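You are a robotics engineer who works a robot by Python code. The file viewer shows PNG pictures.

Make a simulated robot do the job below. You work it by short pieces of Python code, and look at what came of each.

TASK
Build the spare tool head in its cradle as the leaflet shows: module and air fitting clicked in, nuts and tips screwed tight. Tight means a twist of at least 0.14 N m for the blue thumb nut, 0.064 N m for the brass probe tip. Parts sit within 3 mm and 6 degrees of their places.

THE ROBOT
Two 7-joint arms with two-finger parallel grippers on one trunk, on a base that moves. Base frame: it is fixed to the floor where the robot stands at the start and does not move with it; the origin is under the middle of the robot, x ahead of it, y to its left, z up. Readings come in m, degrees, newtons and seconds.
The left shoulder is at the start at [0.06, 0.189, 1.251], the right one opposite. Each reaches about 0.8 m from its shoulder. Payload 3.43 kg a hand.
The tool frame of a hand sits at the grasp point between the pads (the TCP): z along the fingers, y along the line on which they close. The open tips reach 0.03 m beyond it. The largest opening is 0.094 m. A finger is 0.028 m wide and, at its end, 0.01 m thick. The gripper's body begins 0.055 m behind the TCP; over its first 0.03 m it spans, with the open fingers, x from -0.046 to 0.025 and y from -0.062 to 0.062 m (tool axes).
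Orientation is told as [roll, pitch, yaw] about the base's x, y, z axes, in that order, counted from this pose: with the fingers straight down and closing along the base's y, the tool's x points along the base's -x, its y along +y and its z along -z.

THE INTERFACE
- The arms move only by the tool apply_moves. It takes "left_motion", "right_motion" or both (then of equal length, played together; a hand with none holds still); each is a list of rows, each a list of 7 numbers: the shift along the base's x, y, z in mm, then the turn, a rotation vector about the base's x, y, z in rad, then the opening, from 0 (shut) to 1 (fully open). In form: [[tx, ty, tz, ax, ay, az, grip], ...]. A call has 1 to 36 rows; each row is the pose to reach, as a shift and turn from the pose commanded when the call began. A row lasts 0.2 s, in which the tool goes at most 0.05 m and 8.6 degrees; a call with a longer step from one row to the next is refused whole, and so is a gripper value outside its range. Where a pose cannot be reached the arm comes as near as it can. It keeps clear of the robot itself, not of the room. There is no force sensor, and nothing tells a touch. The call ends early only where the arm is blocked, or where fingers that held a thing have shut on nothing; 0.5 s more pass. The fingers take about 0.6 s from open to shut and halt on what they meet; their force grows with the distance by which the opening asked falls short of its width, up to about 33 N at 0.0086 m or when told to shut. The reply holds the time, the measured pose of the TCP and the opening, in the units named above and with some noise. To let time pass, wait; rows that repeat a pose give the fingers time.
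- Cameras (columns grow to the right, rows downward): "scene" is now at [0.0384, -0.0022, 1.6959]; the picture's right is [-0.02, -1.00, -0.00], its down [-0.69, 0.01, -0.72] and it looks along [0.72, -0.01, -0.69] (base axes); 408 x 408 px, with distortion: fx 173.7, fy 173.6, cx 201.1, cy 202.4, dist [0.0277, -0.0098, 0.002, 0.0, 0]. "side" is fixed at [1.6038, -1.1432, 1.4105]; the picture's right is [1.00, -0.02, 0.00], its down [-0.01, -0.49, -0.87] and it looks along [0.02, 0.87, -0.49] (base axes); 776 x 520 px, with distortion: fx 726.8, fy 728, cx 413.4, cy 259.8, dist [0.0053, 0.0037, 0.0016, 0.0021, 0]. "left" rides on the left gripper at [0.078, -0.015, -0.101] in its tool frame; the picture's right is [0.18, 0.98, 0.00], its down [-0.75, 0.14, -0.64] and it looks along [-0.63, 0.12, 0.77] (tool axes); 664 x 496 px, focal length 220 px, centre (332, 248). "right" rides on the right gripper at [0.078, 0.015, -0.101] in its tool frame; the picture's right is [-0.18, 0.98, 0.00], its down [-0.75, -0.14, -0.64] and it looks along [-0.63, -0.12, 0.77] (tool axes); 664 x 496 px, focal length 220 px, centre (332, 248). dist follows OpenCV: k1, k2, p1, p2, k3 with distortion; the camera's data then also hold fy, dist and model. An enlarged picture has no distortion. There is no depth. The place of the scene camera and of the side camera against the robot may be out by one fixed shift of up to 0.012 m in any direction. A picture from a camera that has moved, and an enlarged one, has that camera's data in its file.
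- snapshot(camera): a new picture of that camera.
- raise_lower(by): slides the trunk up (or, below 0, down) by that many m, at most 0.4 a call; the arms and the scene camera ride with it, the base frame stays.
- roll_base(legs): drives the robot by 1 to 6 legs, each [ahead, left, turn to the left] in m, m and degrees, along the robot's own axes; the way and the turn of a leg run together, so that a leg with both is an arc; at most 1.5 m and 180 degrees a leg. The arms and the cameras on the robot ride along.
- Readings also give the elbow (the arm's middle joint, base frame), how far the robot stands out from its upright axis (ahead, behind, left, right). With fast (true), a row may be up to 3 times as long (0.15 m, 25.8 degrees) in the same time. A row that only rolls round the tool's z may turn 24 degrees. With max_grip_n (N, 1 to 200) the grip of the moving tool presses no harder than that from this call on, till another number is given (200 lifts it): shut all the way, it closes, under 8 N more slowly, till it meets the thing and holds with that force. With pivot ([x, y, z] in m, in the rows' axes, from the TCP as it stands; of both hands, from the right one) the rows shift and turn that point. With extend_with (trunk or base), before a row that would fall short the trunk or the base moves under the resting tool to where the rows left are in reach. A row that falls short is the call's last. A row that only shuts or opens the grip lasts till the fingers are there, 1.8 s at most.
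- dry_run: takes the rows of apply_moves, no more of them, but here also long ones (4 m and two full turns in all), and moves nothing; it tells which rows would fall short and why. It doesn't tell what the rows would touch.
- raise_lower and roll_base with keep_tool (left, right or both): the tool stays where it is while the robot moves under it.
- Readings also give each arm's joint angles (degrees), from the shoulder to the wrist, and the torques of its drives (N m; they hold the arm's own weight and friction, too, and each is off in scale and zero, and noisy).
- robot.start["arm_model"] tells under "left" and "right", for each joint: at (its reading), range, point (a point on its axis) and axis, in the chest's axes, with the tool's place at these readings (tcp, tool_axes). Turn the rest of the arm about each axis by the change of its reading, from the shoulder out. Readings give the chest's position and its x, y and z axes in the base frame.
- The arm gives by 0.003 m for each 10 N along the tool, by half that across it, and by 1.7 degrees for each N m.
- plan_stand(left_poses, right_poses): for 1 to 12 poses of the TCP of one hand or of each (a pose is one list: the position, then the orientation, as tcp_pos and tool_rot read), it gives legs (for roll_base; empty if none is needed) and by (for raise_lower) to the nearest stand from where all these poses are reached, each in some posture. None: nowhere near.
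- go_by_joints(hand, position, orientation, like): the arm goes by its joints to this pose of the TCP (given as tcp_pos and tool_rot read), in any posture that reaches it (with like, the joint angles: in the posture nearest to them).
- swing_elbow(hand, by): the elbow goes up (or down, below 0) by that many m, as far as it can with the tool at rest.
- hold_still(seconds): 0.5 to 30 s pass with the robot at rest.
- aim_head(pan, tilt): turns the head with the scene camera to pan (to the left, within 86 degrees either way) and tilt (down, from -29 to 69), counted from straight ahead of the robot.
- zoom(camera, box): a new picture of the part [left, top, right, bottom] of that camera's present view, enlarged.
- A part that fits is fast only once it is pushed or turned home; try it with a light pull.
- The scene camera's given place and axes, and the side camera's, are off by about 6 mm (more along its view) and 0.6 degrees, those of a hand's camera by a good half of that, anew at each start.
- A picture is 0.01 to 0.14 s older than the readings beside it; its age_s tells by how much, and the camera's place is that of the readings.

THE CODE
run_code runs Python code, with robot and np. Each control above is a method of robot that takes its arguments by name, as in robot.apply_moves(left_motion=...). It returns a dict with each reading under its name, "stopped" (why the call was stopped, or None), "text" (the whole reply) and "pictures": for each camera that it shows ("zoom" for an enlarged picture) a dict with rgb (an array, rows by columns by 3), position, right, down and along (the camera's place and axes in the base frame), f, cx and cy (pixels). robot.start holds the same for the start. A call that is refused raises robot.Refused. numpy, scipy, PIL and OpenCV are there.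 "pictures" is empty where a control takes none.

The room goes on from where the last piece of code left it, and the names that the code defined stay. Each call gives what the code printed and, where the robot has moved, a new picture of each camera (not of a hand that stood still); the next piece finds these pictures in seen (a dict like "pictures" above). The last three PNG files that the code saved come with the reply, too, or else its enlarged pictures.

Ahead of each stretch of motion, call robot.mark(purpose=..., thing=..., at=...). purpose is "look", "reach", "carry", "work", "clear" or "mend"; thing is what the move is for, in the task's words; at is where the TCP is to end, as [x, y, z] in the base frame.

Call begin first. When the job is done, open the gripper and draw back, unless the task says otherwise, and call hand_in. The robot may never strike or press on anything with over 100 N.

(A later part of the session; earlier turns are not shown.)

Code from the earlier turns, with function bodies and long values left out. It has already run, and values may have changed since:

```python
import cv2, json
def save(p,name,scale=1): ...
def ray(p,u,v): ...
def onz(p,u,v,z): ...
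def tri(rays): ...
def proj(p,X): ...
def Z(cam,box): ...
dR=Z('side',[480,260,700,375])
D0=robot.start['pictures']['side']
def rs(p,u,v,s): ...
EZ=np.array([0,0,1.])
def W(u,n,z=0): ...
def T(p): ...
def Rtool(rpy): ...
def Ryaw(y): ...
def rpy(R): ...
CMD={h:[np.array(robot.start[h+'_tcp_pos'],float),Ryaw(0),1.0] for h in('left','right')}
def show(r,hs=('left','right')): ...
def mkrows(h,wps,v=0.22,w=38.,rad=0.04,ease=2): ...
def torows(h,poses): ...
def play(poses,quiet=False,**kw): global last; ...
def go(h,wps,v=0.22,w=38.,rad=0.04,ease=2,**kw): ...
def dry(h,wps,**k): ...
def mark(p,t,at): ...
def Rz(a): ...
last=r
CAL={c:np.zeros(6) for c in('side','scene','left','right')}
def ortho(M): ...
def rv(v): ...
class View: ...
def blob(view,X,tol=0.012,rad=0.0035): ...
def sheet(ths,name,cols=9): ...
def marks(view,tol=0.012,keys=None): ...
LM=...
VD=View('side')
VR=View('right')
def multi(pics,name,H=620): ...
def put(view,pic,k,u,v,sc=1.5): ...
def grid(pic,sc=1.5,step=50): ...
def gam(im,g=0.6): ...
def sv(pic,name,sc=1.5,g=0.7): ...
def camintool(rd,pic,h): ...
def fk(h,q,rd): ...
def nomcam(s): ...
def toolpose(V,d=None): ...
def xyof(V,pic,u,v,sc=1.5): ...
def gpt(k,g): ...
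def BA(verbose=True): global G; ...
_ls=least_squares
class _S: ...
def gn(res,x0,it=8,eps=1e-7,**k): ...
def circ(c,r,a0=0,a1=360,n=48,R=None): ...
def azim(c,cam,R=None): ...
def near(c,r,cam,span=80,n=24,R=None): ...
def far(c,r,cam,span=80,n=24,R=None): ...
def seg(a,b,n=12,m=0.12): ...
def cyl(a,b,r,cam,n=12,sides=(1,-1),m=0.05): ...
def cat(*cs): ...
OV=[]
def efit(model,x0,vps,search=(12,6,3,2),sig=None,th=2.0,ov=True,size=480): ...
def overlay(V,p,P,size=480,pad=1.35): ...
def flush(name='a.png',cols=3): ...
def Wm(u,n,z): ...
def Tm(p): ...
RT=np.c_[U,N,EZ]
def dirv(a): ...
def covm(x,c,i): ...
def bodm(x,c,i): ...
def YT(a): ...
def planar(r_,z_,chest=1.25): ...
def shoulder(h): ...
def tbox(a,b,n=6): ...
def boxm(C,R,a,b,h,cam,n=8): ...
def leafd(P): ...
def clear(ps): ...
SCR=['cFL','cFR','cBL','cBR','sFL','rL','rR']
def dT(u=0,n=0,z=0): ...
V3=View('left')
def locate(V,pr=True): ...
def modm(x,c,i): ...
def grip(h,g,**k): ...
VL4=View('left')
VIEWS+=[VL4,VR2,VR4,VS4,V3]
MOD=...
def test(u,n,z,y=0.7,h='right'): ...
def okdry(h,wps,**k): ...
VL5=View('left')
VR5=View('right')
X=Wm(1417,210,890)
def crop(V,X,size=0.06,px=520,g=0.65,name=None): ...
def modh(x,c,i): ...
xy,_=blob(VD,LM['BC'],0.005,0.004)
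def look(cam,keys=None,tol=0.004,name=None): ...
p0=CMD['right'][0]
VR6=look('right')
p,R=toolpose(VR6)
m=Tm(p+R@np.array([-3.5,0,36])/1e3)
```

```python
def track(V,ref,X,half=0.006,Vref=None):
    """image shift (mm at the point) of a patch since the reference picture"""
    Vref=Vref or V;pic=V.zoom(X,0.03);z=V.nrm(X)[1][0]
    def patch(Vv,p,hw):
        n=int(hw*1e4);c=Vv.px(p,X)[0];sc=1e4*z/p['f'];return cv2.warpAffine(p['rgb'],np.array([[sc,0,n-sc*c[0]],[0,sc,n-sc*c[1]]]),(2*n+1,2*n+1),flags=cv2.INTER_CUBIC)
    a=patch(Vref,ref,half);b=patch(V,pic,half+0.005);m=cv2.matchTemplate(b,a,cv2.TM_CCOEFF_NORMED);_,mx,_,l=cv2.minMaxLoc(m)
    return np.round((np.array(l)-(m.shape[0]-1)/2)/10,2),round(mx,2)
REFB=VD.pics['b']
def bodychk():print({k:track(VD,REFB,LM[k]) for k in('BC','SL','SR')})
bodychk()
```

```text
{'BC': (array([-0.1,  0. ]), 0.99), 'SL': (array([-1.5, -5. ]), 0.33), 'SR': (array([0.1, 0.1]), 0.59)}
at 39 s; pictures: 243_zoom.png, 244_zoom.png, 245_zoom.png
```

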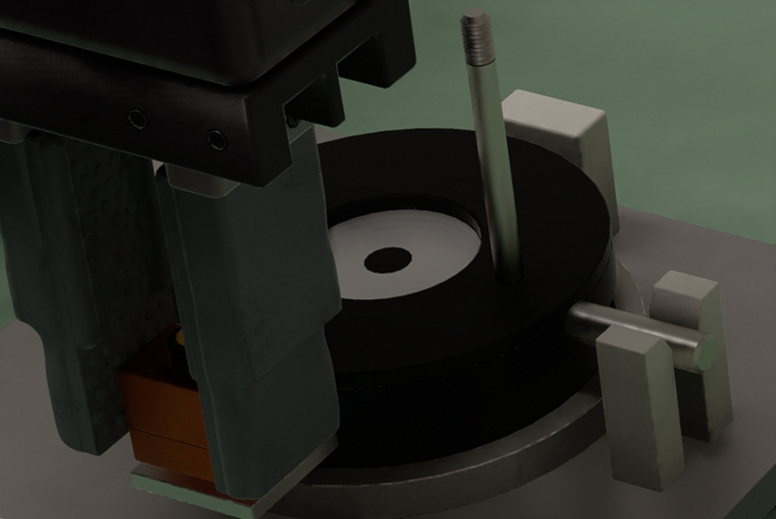

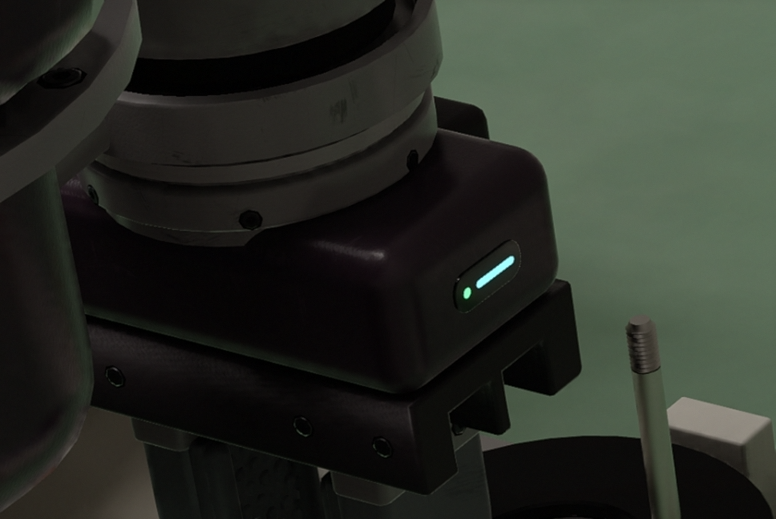

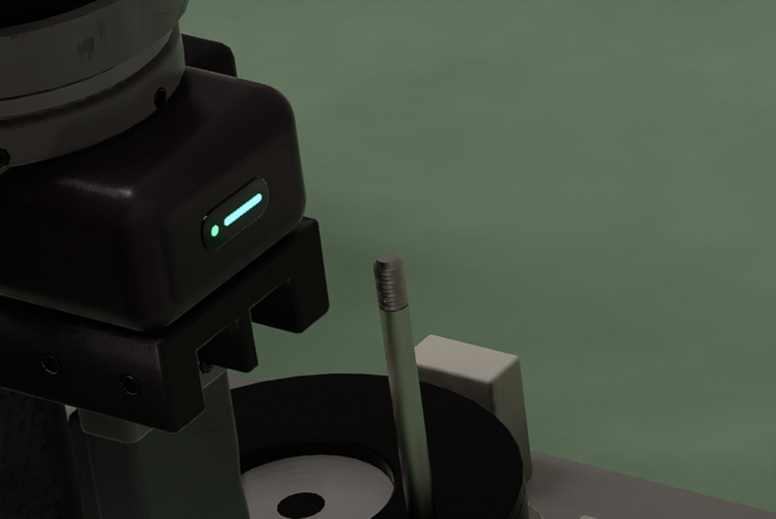

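```python
p0=CMD['right'][0]
mark('work','module',p0+dT(0,0,-3.5))
r=go('right',[(p0+dT(-0.1,0.3,-3.5),None,None)],v=0.006,ease=0)
def modchk():
    V=look('right')
    p,R=toolpose(V);m=Tm(p+R@np.array([-3.5,0,36])/1e3)
    for V_ in(V,VD):crop(V_,Wm(1417,210,884),0.06,480,name='m')
    x=efit(modh,[*m,0.55],[(V_,V_.pics['m']) for V_ in(V,VD)],sig=[2,2,.5,.5],search=(5,3,2),ov=False);bodychk();flush('a.png',2)
modchk()
```

```text
t 39.6 stopped None base [1.1658, -0.6236, 66.7] chest [1.1637, -0.6251, 1.2548]
right [ 1.3673 -0.4249  0.9119] [0.1, -0.2, 65.0] w 0.0273 err mm [-0.6 -0.   4. ] 
   q [-21.5, 25.9, 54.3, 109.7, -0.4, -10.2, 23.3] tq [0.93, -5.9, -4.82, 0.89, -0.09, 0.15, 0.03]
right ['cFL', 'cFR', 'sFL'] d [-0.11  0.17 -0.28] [0.   0.02 0.05] res 0.4
  tool [1417.28  206.61  911.31] [ 0.2  -0.17 65.11] minus cmd [-0.27  1.21  3.41] [ 0.17  0.2  -0.09]
fit [1417.23  210.14  875.39    1.13] med 0.48 in 66 / 84
{'BC': (array([0. , 0.1]), 0.99), 'SL': (array([-1. , -2.3]), 0.33), 'SR': (array([0.2, 0.1]), 0.55)}
at 40 s; pictures: scene, right, side, a.png
```

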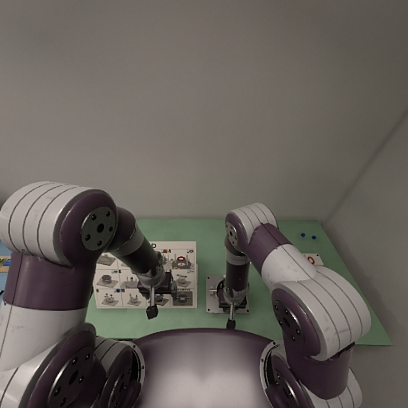

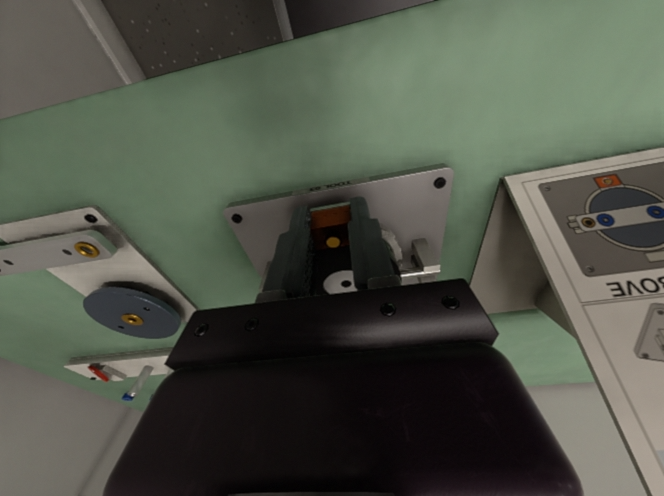

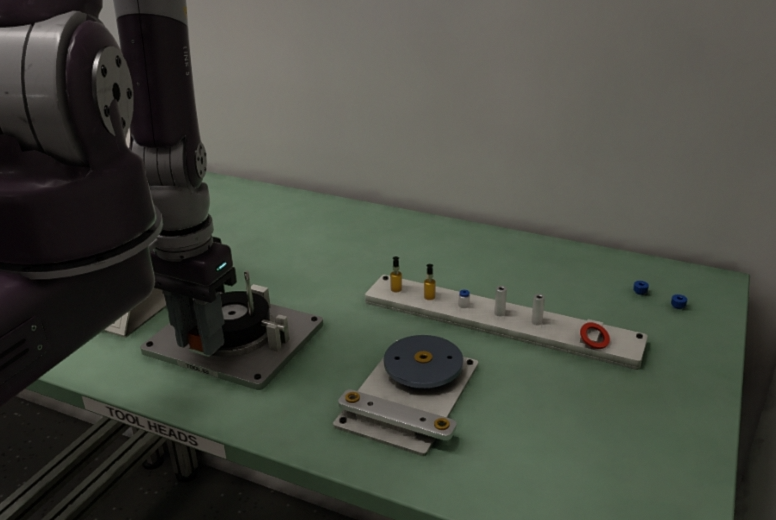

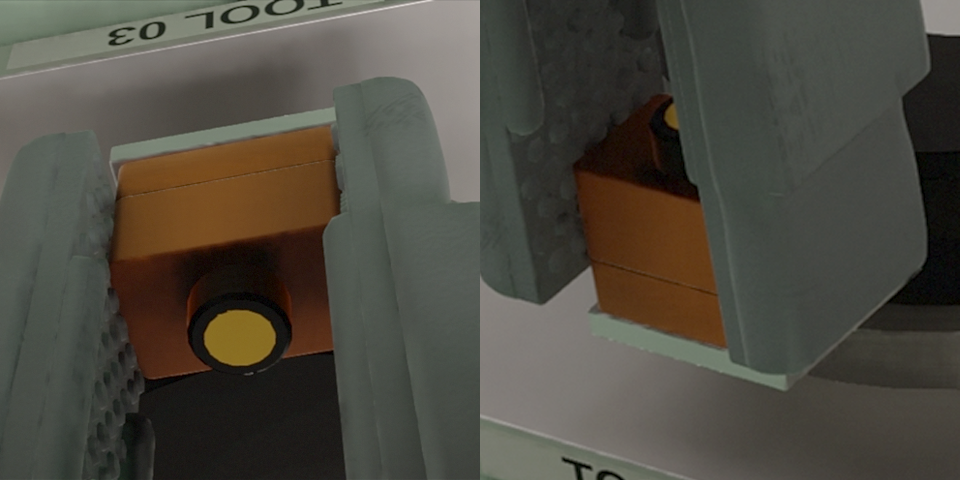

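```python
p0=CMD['right'][0]
mark('work','module',p0+dT(0,0,5.3))
r=go('right',[(p0+dT(0,-0.4,5.3),None,None)],v=0.012,ease=0)
modchk()
```

```text
t 40.5 stopped None base [1.1659, -0.6236, 66.7] chest [1.1648, -0.6241, 1.2539]
right [ 1.3668 -0.4255  0.9136] [0.1, 0.0, 64.9] w 0.0273 err mm [-0.9 -0.3  0.4] 
   q [-21.8, 25.7, 54.2, 109.9, -0.5, -9.8, 23.8] tq [-0.31, -8.31, -7.25, 1.25, -0.13, 0.23, -0.04]
right ['cFL', 'cFR', 'sFL'] d [ 0.12  0.18 -0.73] [-0.01  0.05  0.01] res 0.5
  tool [1416.98  206.29  912.04] [ 0.14  0.07 65.05] minus cmd [-0.57  1.29 -1.16] [-0.07  0.14 -0.15]
fit [1416.96  209.73  876.13    0.8 ] med 0.28 in 62 / 84
{'BC': (array([-0.4,  0.1]), 1.0), 'SL': (array([-1.4, -3.2]), 0.33), 'SR': (array([ 0. , -0.1]), 0.57)}
at 41 s; pictures: scene, side, a.png
```

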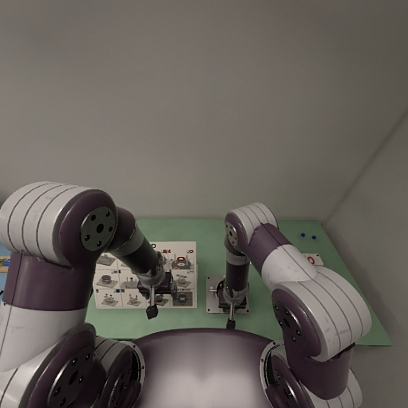

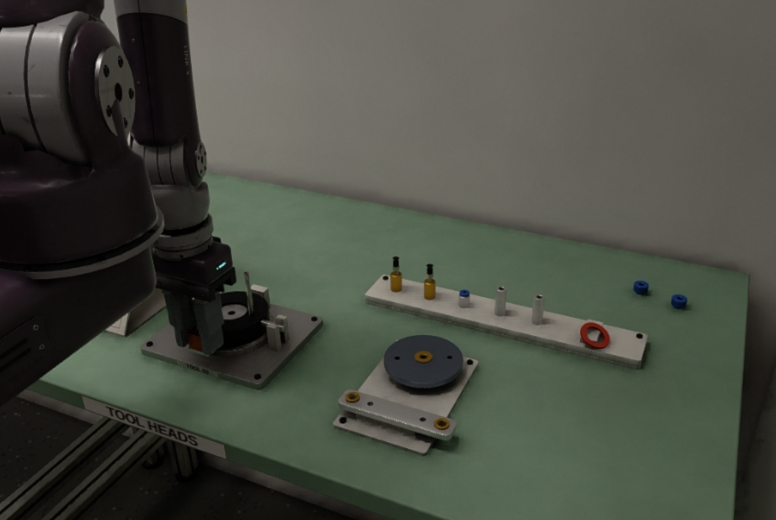

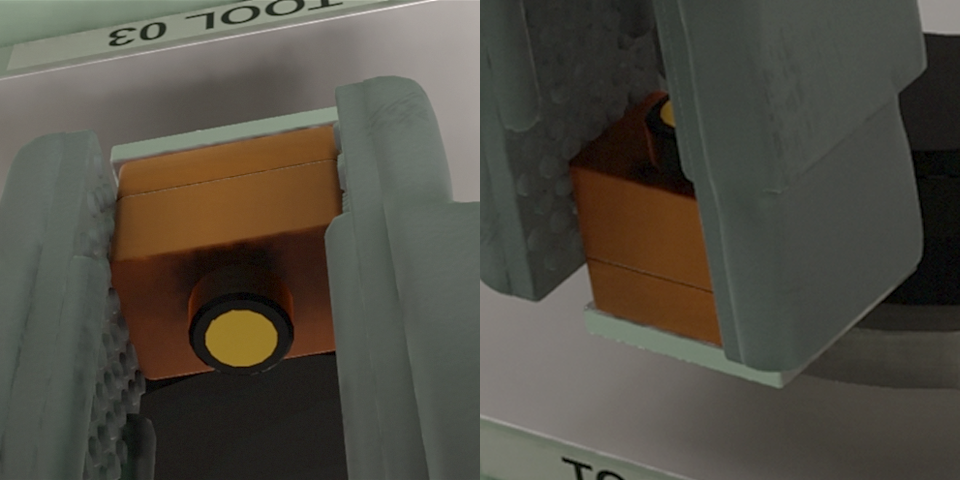

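```python
VR7=look('right')
X=tri([VD.rayn(VD.xy(D0,[595,335.5])),VR7.rayn(VR7.xy(VR7.base,[*VR7.basepx(Wm(1835,425,871))[0]]))])[0]
X=tri([VD.rayn(VD.xy(D0,[595,335.5])),VR.rayn(VR.xy(VR.base,[149,219]))])[0];print(Tm(X))
for V in(VD,VR7):crop(V,X,0.06,700,name='seal')
flush()
```

```text
right ['cFL', 'cFR', 'sFL'] d [ 0.12  0.18 -0.74] [-0.01  0.05  0.01] res 0.5
  tool [1416.98  206.29  912.04] [ 0.14  0.07 65.05] minus cmd [-0.57  1.29 -1.16] [-0.07  0.14 -0.15]
[1840.41  430.65  871.35]
at 41 s; pictures: a.png
```

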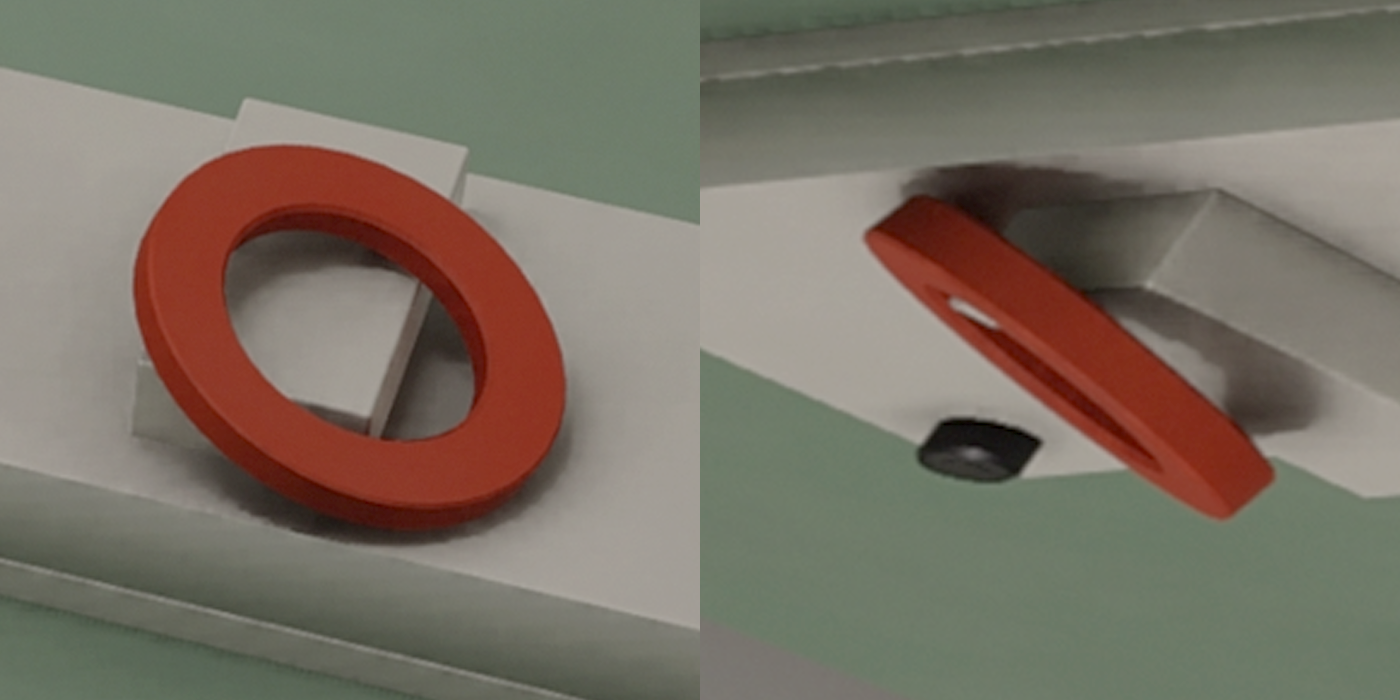

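```python
def Rtilt(a,b):return rv(W(np.radians(a),np.radians(b)))
def sealm(x,c,i):
    C=Wm(*x[:3]);R=Rtilt(x[3],x[4]);nz=R[:,2]*x[7]/2e3
    return cat(far(C+nz,x[5]/1e3,c,88,24,R),near(C-nz,x[5]/1e3,c,88,24,R),near(C+nz,x[6]/1e3,c,70,14,R),far(C+nz,x[6]/1e3,c,70,14,R),cyl(C-nz,C+nz,x[5]/1e3,c,3,m=0.25))
vps=[(V,V.pics['seal']) for V in(VD,VR7)]
SEAL=efit(sealm,[1840.4,430.6,872,20,18,18,11,4],vps,sig=[9,9,9,9,9,2,2,1],search=(16,12,8,5,3,2));flush()
for uv in((248,98),(468,148),(370,416),(138,364)):print(Tm(VD.onz(VD.pics['crop'],*uv,0.8708)))
print(Tm(tri([VD.ray(VD.pics['crop'],138,364),VR7.ray(VR7.pics['crop'],448,288)])[0]),Tm(tri([VD.ray(VD.pics['crop'],133,433),VR7.ray(VR7.pics['crop'],517,189)])[0]))
def recm(x,c,i):
    C=Wm(*x[:3]);return cat(far(C,x[3]/1e3,c,60),near(C+EZ*x[4]/1e3,x[5]/1e3,c,60))
x=efit(recm,[*Tm(LM['BC']),19,3.5,19.5],[(VD,REFB),(VL4,VL4.pics['b']),(V3,V3.pics['b'])],sig=[.2,.2,.1,3,3,3],search=(6,3,2));flush('b.png')
```

```text
fit [1839.96  432.37  871.52    8.09   22.47   18.76   11.31    5.54] med 0.52 in 99 / 164
[1823.87  466.1   870.8 ]
[1843.31  466.28  870.8 ]
[1843.91  422.55  870.8 ]
[1824.2   421.93  870.8 ]
[1824.06  422.82  870.37] [1824.44  422.91  862.71]
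fit [1416.15  269.58  887.8    19.46    3.42   19.8 ] med 0.24 in 140 / 144
at 41 s; pictures: a.png, b.png
```

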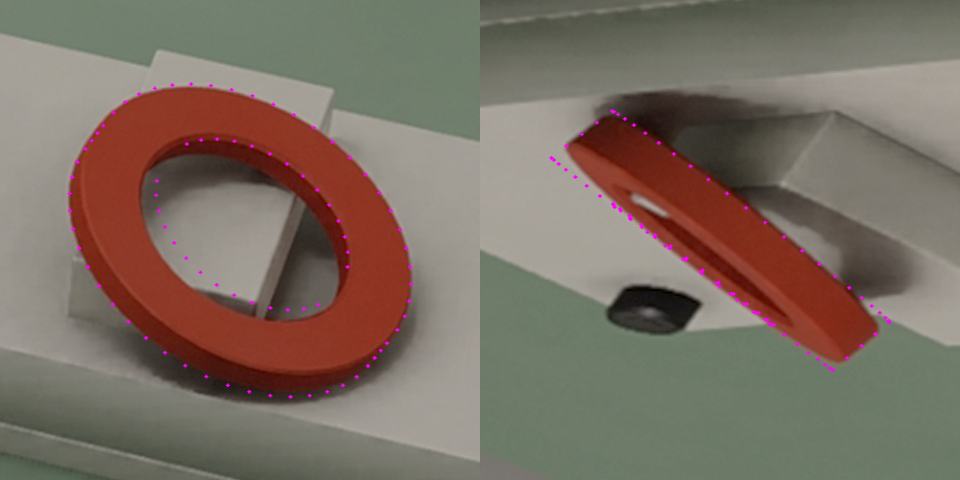

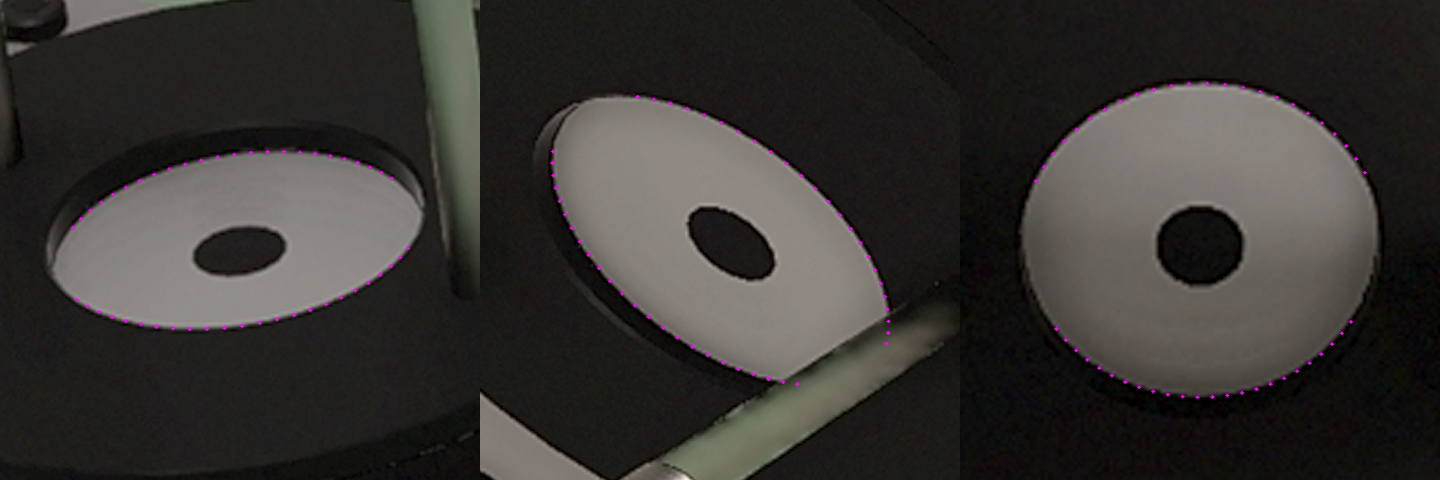

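```python
def redc(p):
    a=p['rgb'].astype(float);m=((a[...,0]-a[...,1])/(a.sum(2)+20)>0.25).astype(np.uint8)
    cs,_=cv2.findContours(m,cv2.RETR_EXTERNAL,cv2.CHAIN_APPROX_NONE);return max(cs,key=cv2.contourArea)[:,0].astype(float)
dirs=np.c_[np.cos(np.arange(36)*np.pi/18),np.sin(np.arange(36)*np.pi/18)]
def sealfit(vps,x0):
    sup=[(redc(p)@dirs.T).max(0)+0.2 for V,p in vps]
    def res(x):
        C=Wm(*x[:3]);R=Rtilt(x[3],x[4]);nz=R[:,2]*x[6]/2e3;P=cat(circ(C+nz,x[5]/1e3,n=180,R=R),circ(C-nz,x[5]/1e3,n=180,R=R))[0]
        return np.concatenate([(V.px(p,P)@dirs.T).max(0)-s for(V,p),s in zip(vps,sup)])
    s=_ls(res,x0);print(s.x,np.abs(s.fun).max());return s.x
s=sealfit(vps,[1840,432,872,12,20,18.5,4])
SEAL=efit(sealm,[*s[:6],11.5,s[6]],vps,sig=[9,9,9,9,9,2,2,1],search=(4,3,2));flush()
```

```text
[1839.9173  432.5073  871.4429   11.2871   19.4963   18.8375    3.2602] 1.9791562754360825
fit [1839.84  432.45  871.5    10.71   19.98   18.92   11.91    3.52] med 0.27 in 137 / 164
at 41 s; pictures: a.png
```

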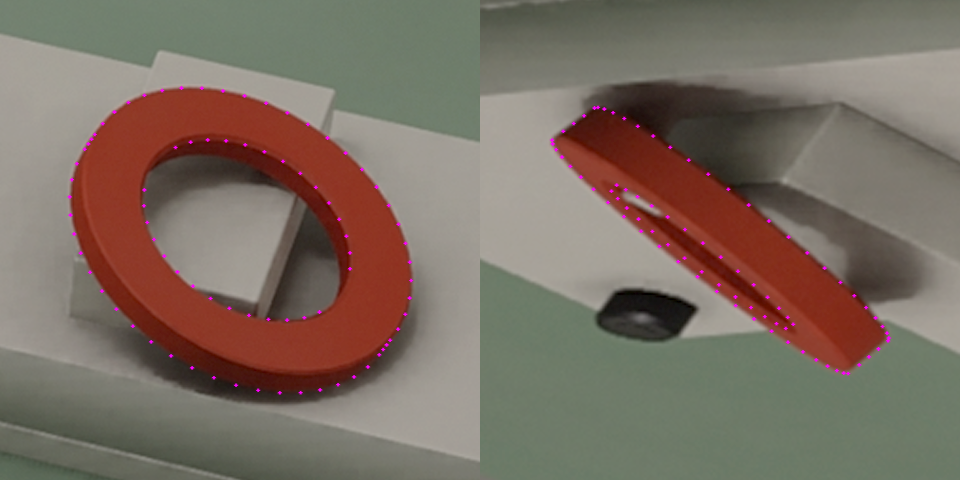

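```python
SC=Wm(*SEAL[:3]);RS=Rtilt(SEAL[3],SEAL[4]);ns=RS[:,2]
ys=np.degrees(np.arctan2(SEAL[4],SEAL[3]));print(ys,T(ns))
for y in(ys,ys-180,ys-15):
    Rg=RS@YT(y);Pg=SC+ns*0.029
    p0=CMD['right'][0]
    wr=[(p0+dT(0,0,40),None,0.45),(Wm(1510,232,955),None,0.5),(Wm(1700,330,1000),YT(y/2),0.55),(Pg+ns*0.05,Rg,0.55),(Pg,Rg,None)]
    dry('right',wr)
print(robot.plan_stand(right_poses=[[*map(float,Pg),*map(float,rpy(RS@YT(ys)))],[*map(float,Pg+ns*0.02),*map(float,rpy(RS@YT(ys)))]])['text'])
for k,uv,z in(('nut1',(854,212),862),('nut2',(1056,286),862),('sp1',(114,236),902.7),('sp2',(314,280),902.7)):print(k,Tm(VD.onz(dR,*uv,z/1e3,1.5)))
```

```text
61.81532932369585 [ 0.3398 -0.1821  0.9227]
17 rows
right hand would fall short: row 15, 16, 17 (row 15: joint 6 at its end (1 is at the shoulder); short by 0.028 m and 6.0 degrees; another posture of the arm reaches the last pose; with extend_with the robot looks for a place from which the rows are in reach)
23 rows
right hand would fall short: row 20, 21, 22, 23 (row 20: joint 6 at its end (1 is at the shoulder); short by 0.019 m and 6.0 degrees; another posture of the arm reaches the last pose; with extend_with the robot looks for a place from which the rows are in reach)
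17 rows
right hand would fall short: row 15, 16, 17 (row 15: joint 6 at its end (1 is at the shoulder); short by 0.03 m and 5.0 degrees; another posture of the arm reaches the last pose; with extend_with the robot looks for a place from which the rows are in reach)
legs: [[0.075, -0.075, 0.0]]
by: -0.1
nut1 [1871.15  597.47  862.  ]
nut2 [1924.5   581.53  862.  ]
sp1 [1714.15  441.36  902.7 ]
sp2 [1763.88  441.99  902.7 ]
at 41 s; pictures: scene, side
```

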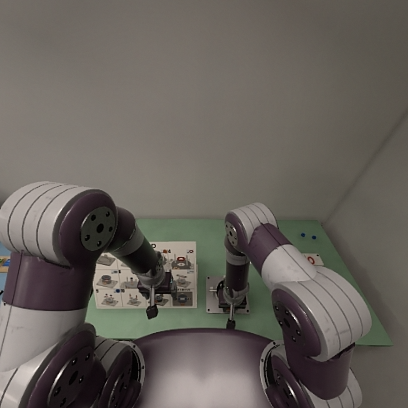

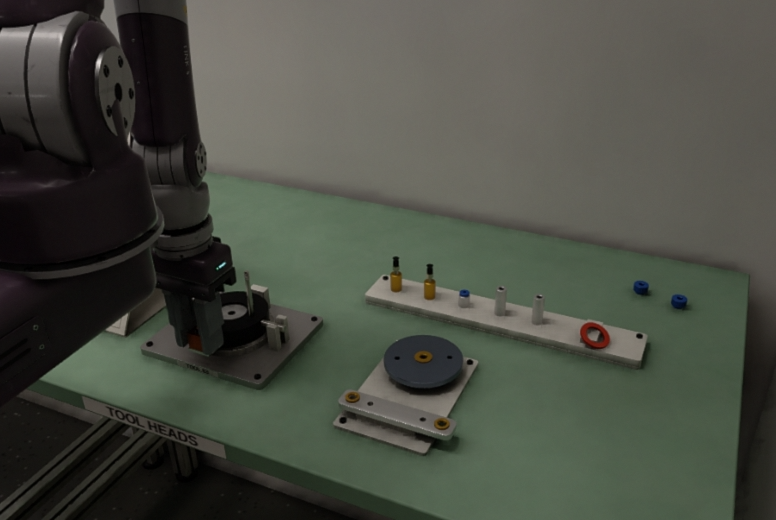

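```python
Rg=RS@YT(ys)
for sh in((0,0,0),(0,30,0),(10,35,0),(15,45,0),(25,45,0),(15,45,30)):
    P=Pg-dT(*sh)
    wr=[(p0+dT(0,0,40),None,0.45),(Wm(1510,232,955),None,0.5),(Wm(1700,330,990),YT(ys/2),0.55),(P+ns*0.025,Rg,0.55),(P,Rg,None)]
    print(sh,robot.dry_run(right_motion=torows('right',mkrows('right',wr)))['text'][:150])
```

```text
(0, 0, 0) right hand would fall short: row 15, 16, 17 (row 15: joint 6 at its end (1 is at the shoulder); short by 0.01 m and 2.0 degrees; another posture of th
(0, 30, 0) right hand would fall short: row 16, 17 (row 16: joint 6 at its end (1 is at the shoulder); short by 0.016 m and 3.0 degrees; another posture of the a
(10, 35, 0) right hand would fall short: row 16 (row 16: joint 6 at its end (1 is at the shoulder); short by 0.005 m and 1.0 degrees; another posture of the arm r
(15, 45, 0) every row is in reach
(25, 45, 0) every row is in reach
(15, 45, 30) every row is in reach
at 41 s; pictures: scene, side
```

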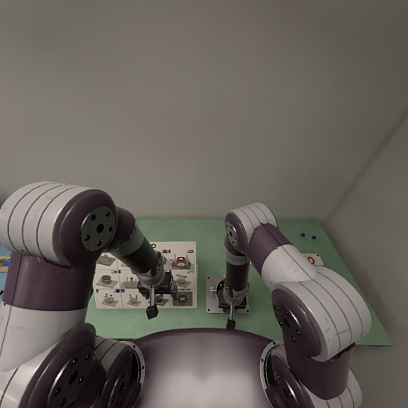

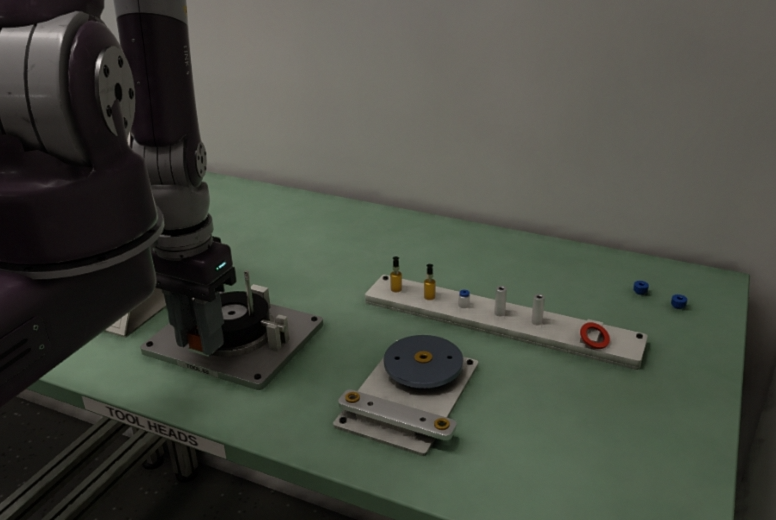

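```python
sh=dT(22,48,0)
Hov=Pg+ns*0.03+dT(-12,-12,10)
p0=CMD['right'][0]
mark('clear','module',p0+dT(0,0,40))
grip('right',0.42,quiet=True)
wr=[(p0+dT(0,-1,48),None,0.45),(Wm(1510,232,965),None,0.5),(Wm(1700,320,990),YT(ys/2),0.55),(Hov-sh,Rg,0.56)]
okdry('right',wr,v=0.2)
print([Tm(p[0]) for p in mkrows('right',wr,v=0.2,rad=0.015)[:5]])
mark('reach','seal ring',Pg)
r=go('right',wr,v=0.2,rad=0.015)
def step(sh,turn=0.):
    global last
    b0=last['robot x, y, heading'];l=Rz(-b0[2]-turn/2)@sh
    if turn:l=l*np.radians(turn/2)/np.sin(np.radians(turn/2))
    r=robot.roll_base(legs=[[float(l[0]),float(l[1]),float(turn)]]);last=r;b1=r['robot x, y, heading']
    Rr=Rz(b1[2]-b0[2])
    for h in CMD:CMD[h][0]=np.r_[b1[:2],0]+Rr@(CMD[h][0]-np.r_[b0[:2],0]);CMD[h][1]=Rr@CMD[h][1]
    print('moved',Tm(np.r_[b1[:2],0]-np.r_[b0[:2],0]),r.get('cut short'));show(r)
step(sh)
VL8=look('left',SCR[:4]);VR8=look('right',['rR','rL','sBR','sFL','cBR','cFR'],name='b.png')
for V in(VD,VR8):crop(V,SC,0.08,500,name='seal2')
bodychk();crop(VD,Wm(1417,240,890),0.12,500);flush()
```

```text
[array([1417.55,  204.73,  926.31]), array([1418.34,  204.42,  952.45]), array([1452.06,  214.45,  962.62]), array([1489.67,  225.84,  964.16]), array([1526.34,  239.57,  967.15])]
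t 45.3 stopped None base [1.1659, -0.6236, 66.7] chest [1.1668, -0.6252, 1.2538]
right [ 1.8028 -0.461   0.9348] [0.1, -22.7, 126.4] w 0.0504 err mm [-0.9 -1.4 -1.1] 
   q [52.5, 65.5, 13.6, 62.5, 27.4, 50.7, -132.1] tq [0.26, -13.47, -11.05, -1.65, 0.17, 0.32, 0.02]
moved [20.45 46.32  0.  ] None
t 46.9 stopped None base [1.2043, -0.5906, 66.2] chest [1.2075, -0.5903, 1.2539]
left [ 1.1843 -0.2921  1.0565] [0.0, 0.1, 64.3] w 0.0826 err mm [ 1.2 -2.1  1.5] 
   q [-13.1, 1.8, 34.0, 133.6, 0.5, 10.5, 10.5] tq [0.73, -8.12, -6.5, -0.35, 0.09, 0.0, -0.03]
right [ 1.8456 -0.4266  0.9343] [0.2, -22.7, 126.3] w 0.0504 err mm [ 2.1  5.6 -1.6] 
   q [52.5, 65.4, 13.7, 62.6, 27.4, 50.7, -132.2] tq [1.26, -13.39, -10.97, -1.6, 0.28, 0.31, -0.01]
left ['cFL', 'cFR', 'cBL', 'cBR'] d [-0.53 -0.09 -0.06] [-0.    0.05  0.  ] res 0.4
  tool [1195.19  249.06 1055.53] [ 0.04  0.16 64.36] minus cmd [2.45 1.44 0.53] [-0.16  0.04  0.36]
right ['rR', 'sBR', 'cBR', 'cFR'] d [ 0.82  0.73 -0.22] [ 0.05 -0.04  0.  ] res 6.6
  tool [1849.57  410.88  933.31] [  0.2  -22.62 126.19] minus cmd [-0.44  7.28 -2.63] [-0.19  0.05  0.45]
{'BC': (array([-0.4,  0.2]), 1.0), 'SL': (array([-4.8,  2.4]), 0.06), 'SR': (array([-0.5,  0.1]), 0.85)}
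at 47 s; pictures: scene, right, left, side, b.png, a.png
```

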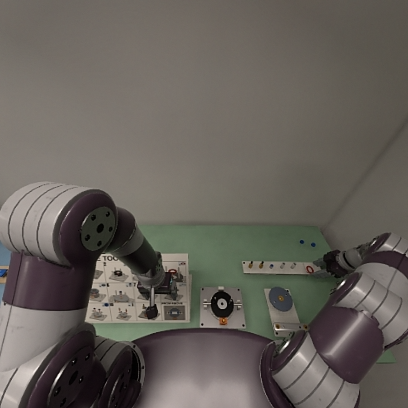

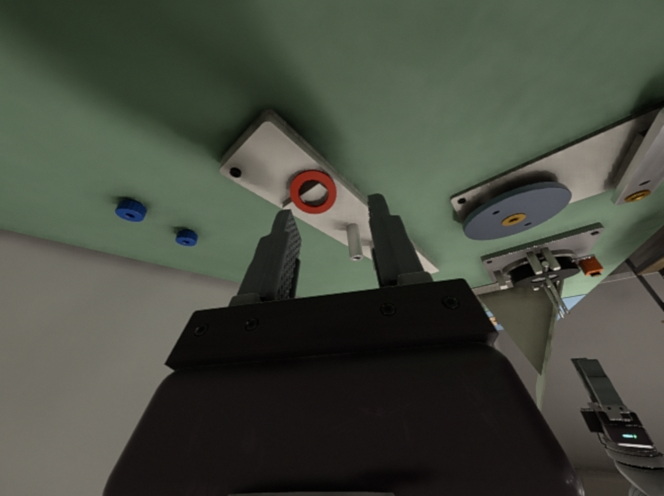

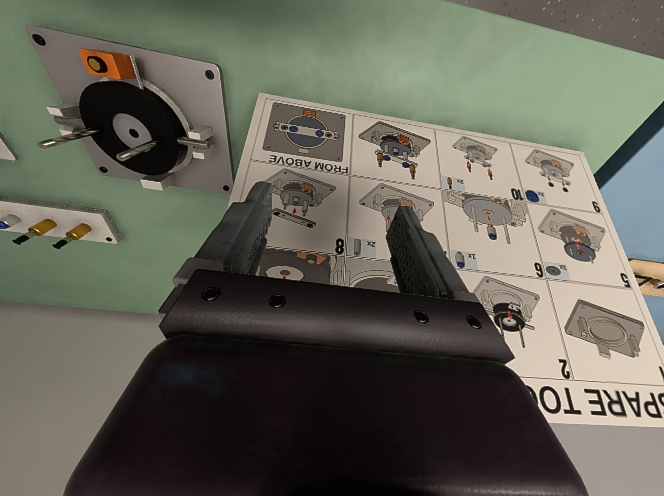

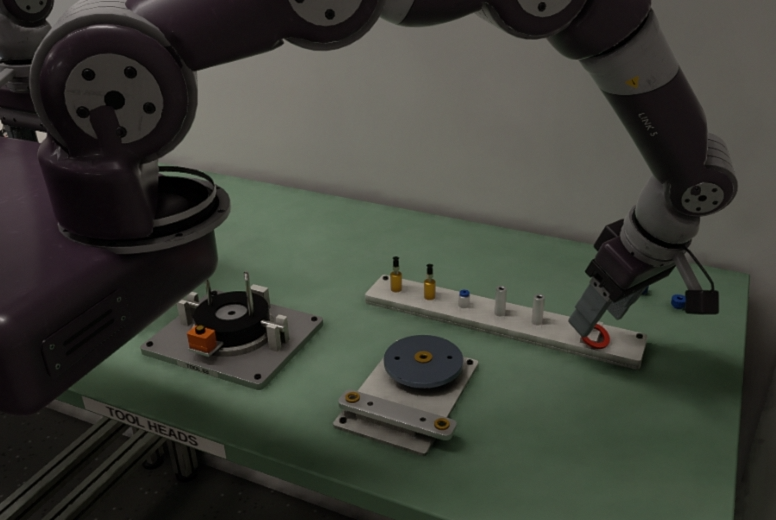

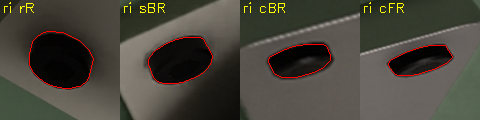

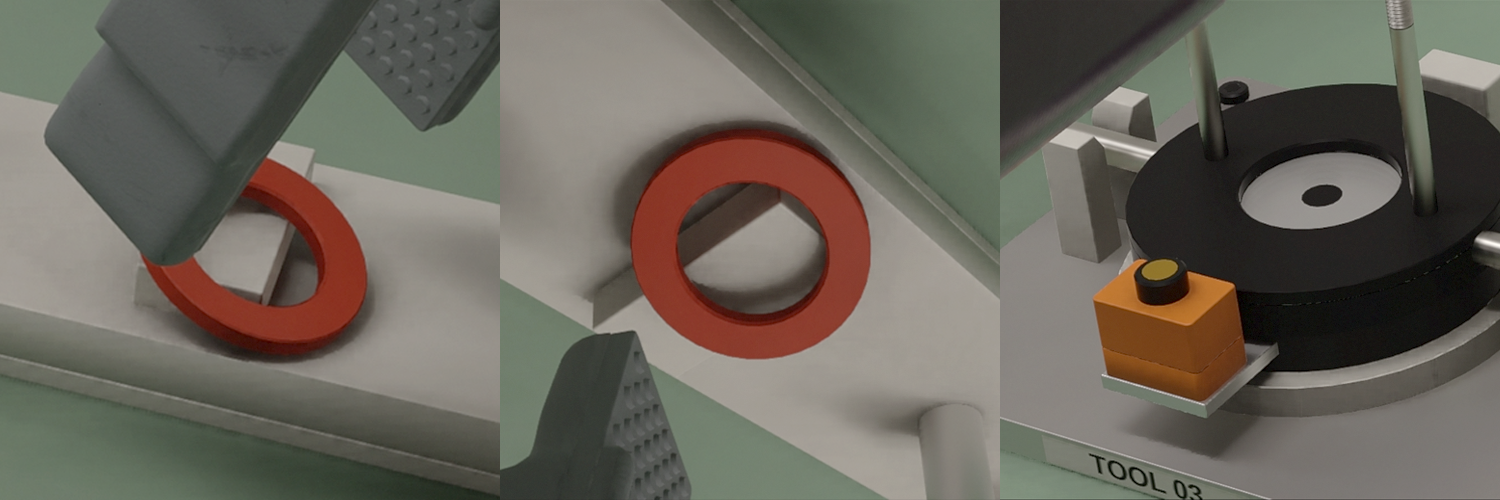

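```python
VIEWS+=[VR8,VR5,VR7,VL8];BA(False)
for k in SCR:print(k,Tm(LM[k]))
print({c:(np.round(CAL[c][:3]*1e3,2),np.round(np.degrees(CAL[c][3:]),2)) for c in CAL})
locate(VR8)
vps=[(VD,VD.pics['seal']),(VR7,VR7.pics['seal']),(VR8,VR8.pics['seal2'])]
SEAL=efit(sealm,SEAL,vps,sig=[9,9,9,9,9,2,2,1],search=(5,3,2));flush()
SC=Wm(*SEAL[:3]);RS=Rtilt(SEAL[3],SEAL[4]);ns=RS[:,2]
NUTX=[Wm(1871,597.5,856),Wm(1924.5,581.5,856)]
for i,X in enumerate(NUTX):crop(VR8,X,0.04,400,name='nut%d'%i)
flush('b.png')
```

```text
cFL [1336.43  203.37  860.08]
cFR [1496.3   205.22  860.08]
cBL [1334.98  333.26  860.08]
cBR [1494.89  335.15  860.08]
sFL [1620.47  185.66  855.27]
rL [1537.5   460.35  864.4 ]
rR [1889.36  464.52  864.42]
sBR [1710.69  338.51  855.3 ]
{'side': (array([ 2.02,  6.55, 14.73]), array([0.02, 0.13, 0.06])), 'scene': (array([ 0.44,  7.32, 18.99]), array([-0.03, -1.01, -0.18])), 'left': (array([-1.43,  0.84, -0.59]), array([-0.03,  0.05,  0.16])), 'right': (array([ 0.44, -2.34, -4.45]), array([ 0.26, -0.23,  0.18]))}
right ['rR', 'sBR', 'cBR', 'cFR'] d [ 0.42  0.43 -0.06] [ 0.01 -0.01 -0.02] res 0.4
  tool [1849.16  410.58  933.48] [  0.25 -22.63 126.15] minus cmd [-0.85  6.98 -2.46] [-0.22  0.08  0.43]
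fit [1839.59  431.73  872.     10.78   19.88   18.91   11.91    3.43] med 0.36 in 213 / 246
at 47 s; pictures: a.png, b.png
```

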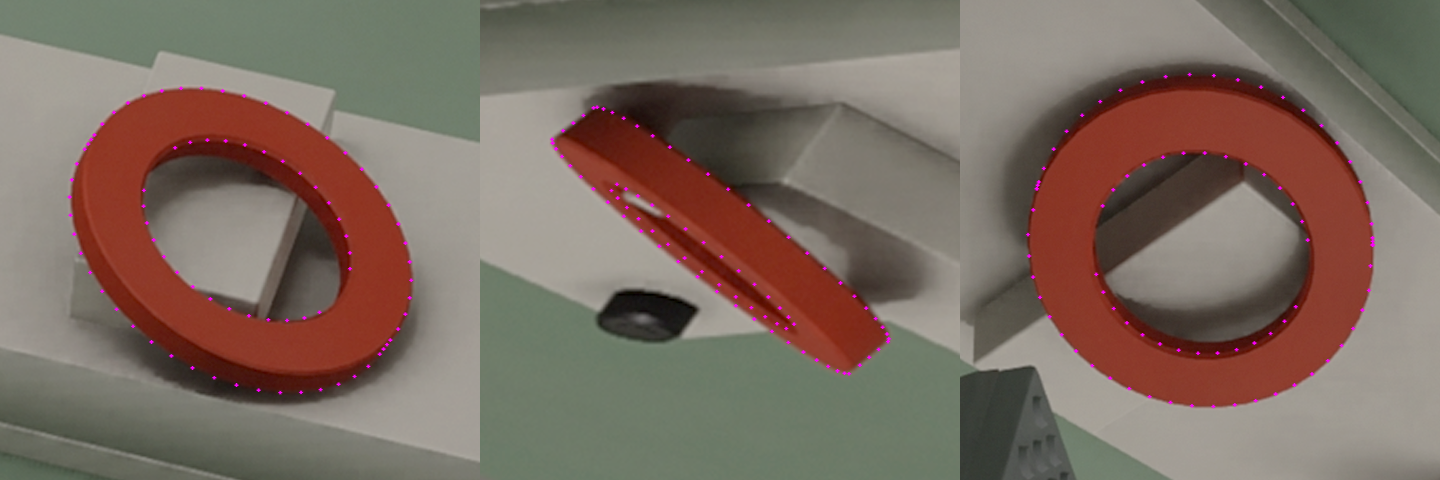

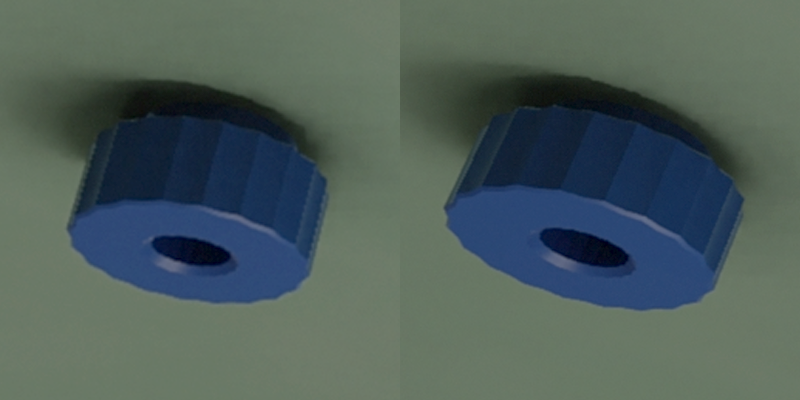

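```python
def sync(V):
    p,R=toolpose(V);CMD[V.cam][0]=p;CMD[V.cam][1]=R
sync(VR8);sync(VL8)
ys=np.degrees(np.arctan2(SEAL[4],SEAL[3]));Rg=RS@YT(ys);Pg=SC+ns*0.0291
wr=[(Pg+ns*0.014,Rg,0.5),(Pg,Rg,None)]
okdry('right',wr,v=0.05)
mark('reach','seal ring',Pg)
r=go('right',wr,v=0.05,rad=0.008)
VR9=look('right',['rR','sBR','cBR','cFR'])
p,R=toolpose(VR9);print('seal in tool',R.T@(SC-p)*1e3,R.T@ns)
for V in(VD,VR9):crop(V,SC,0.08,600,name='seal2')
flush()
```

```text
t 48.3 stopped None base [1.2041, -0.5908, 66.2] chest [1.2072, -0.5911, 1.2551]
right [ 1.8511 -0.4137  0.9011] [-0.1, -22.6, 125.9] w 0.0473 err mm [-1.7 -2.4  2.2] 
   q [51.2, 73.3, 11.9, 55.6, 27.7, 50.8, -130.6] tq [1.21, -13.92, -11.04, -1.62, 0.29, 0.27, -0.03]
right ['rR', 'cBR', 'cFR'] d [-0.65 -0.15  0.02] [-0.02  0.06 -0.03] res 0.4
  tool [1848.16  425.03  900.02] [ -0.07 -22.63 126.  ] minus cmd [-1.27 -1.36  1.16] [ 0.06 -0.02 -0.07]
seal in tool [ 0.88   -1.7556 29.9964] [-0.0002 -0.0015 -1.    ]
at 48 s; pictures: scene, right, side, a.png
```

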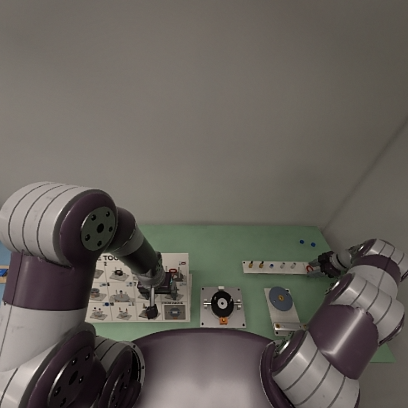

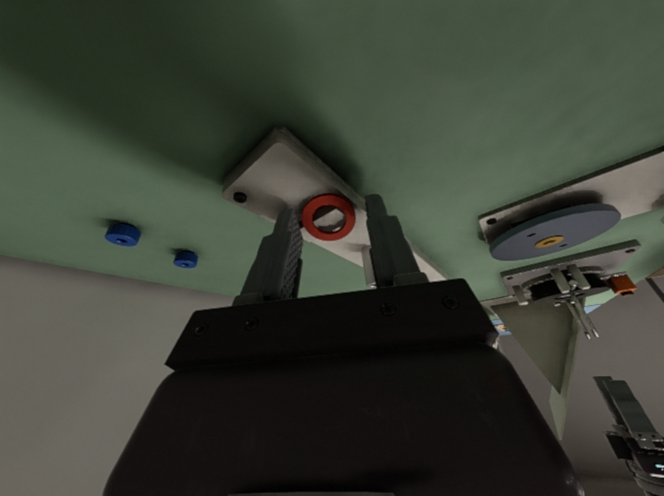

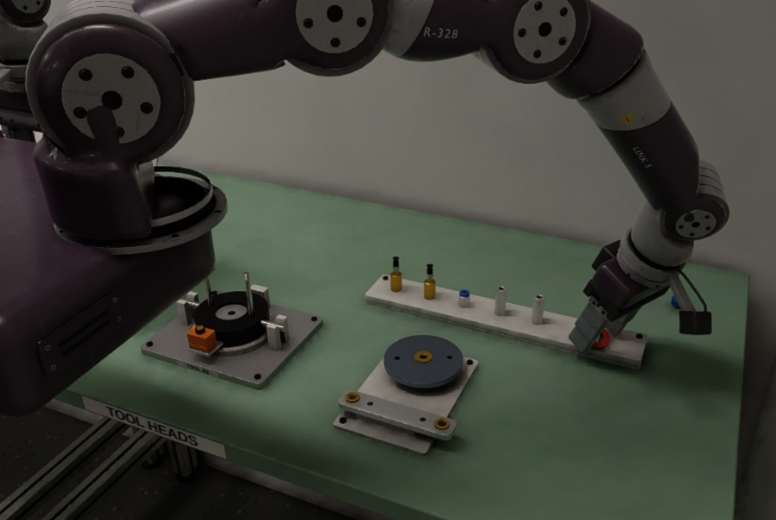

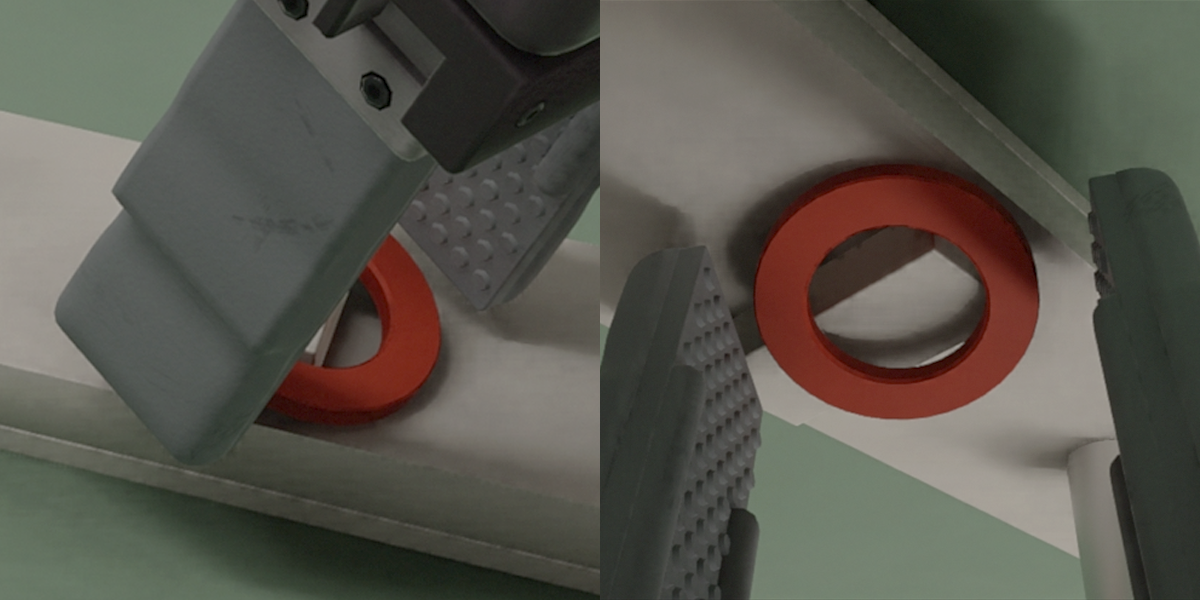

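```python
print(VD.px(VD.pics['crop'],p+R@np.array([13.7,-24.37,30])/1e3),'seen 483,311; mm/px',80/600)
x=efit(sealm,SEAL,[(VR9,VR9.pics['seal2'])],sig=[1,1,1,.01,.01,.01,.01,.01],search=(5,3,2),ov=False)
print(R.T@(Wm(*x[:3])-p)*1e3)
e=Pg-p
if np.linalg.norm(VD.px(VD.pics['crop'],p+R@np.array([13.7,-24.37,30])/1e3)[0]-[483,311])<5:
    P1=CMD['right'][0]+e
    r=play({'right':[(P1,CMD['right'][1],0.5),(P1,CMD['right'][1],0.46),(P1,CMD['right'][1],0.0)]},max_grip_n=12)
    VR10=look('right',['rR','cBR','cFR']);p,R=toolpose(VR10)
    for V in(VD,VR10):crop(V,SC,0.08,480,name='seal2')
    x=efit(sealm,SEAL,[(VR10,VR10.pics['seal2'])],sig=[1,1,1,2,2,.01,.01,.01],search=(6,3,2));print(R.T@(Wm(*x[:3])-p)*1e3,R.T@(SC-p)*1e3)
    flush()
```

```text
[[476.0969 311.3883]] seen 483,311; mm/px 0.13333333333333333
fit [1839.37  432.47  871.45   10.78   19.88   18.91   11.91    3.42] med 0.23 in 75 / 82
[ 0.5929 -2.3028 30.7116]
at 48 s; pictures: none, as the robot has not moved
```

```python
P1=CMD['right'][0]+R@np.array([0.7,-2.0,1.3])/1e3
r=play({'right':[(P1,CMD['right'][1],0.5),(P1,CMD['right'][1],0.46),(P1,CMD['right'][1],0.0)]},max_grip_n=12)
VR10=look('right',['rR','cBR','cFR']);p,R=toolpose(VR10)
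for V in(VD,VR10):crop(V,SC,0.08,480,name='seal2')
x=efit(sealm,SEAL,[(VR10,VR10.pics['seal2'])],sig=[1,1,1,2,2,.01,.01,.01],search=(6,3,2));print(R.T@(Wm(*x[:3])-p)*1e3,R.T@(SC-p)*1e3)
flush()
```

```text
t 50.2 stopped None base [1.2041, -0.5908, 66.2] chest [1.2072, -0.5911, 1.2551]
right [ 1.8543 -0.4119  0.8995] [-0.1, -22.9, 125.9] w 0.037 err mm [-0.2 -1.6  2.1] 
   q [51.3, 74.2, 11.4, 54.5, 27.8, 51.6, -130.5] tq [0.58, -13.54, -10.65, -1.5, 0.23, 0.31, 0.0]
right ['rR', 'cBR', 'cFR'] d [0.2  0.75 0.83] [ 0.05 -0.03  0.02] res 0.8
  tool [1850.39  425.59  900.13] [ -0.3  -22.96 125.91] minus cmd [-0.12 -2.49  2.73] [ 0.41  0.17 -0.25]
fit [1840.14  431.59  872.8    13.8    19.42   18.91   11.91    3.43] med 0.3 in 73 / 82
[-0.2753 -0.2035 29.7911] [-0.4683 -0.0565 30.7459]
at 50 s; pictures: scene, right, side, a.png
```

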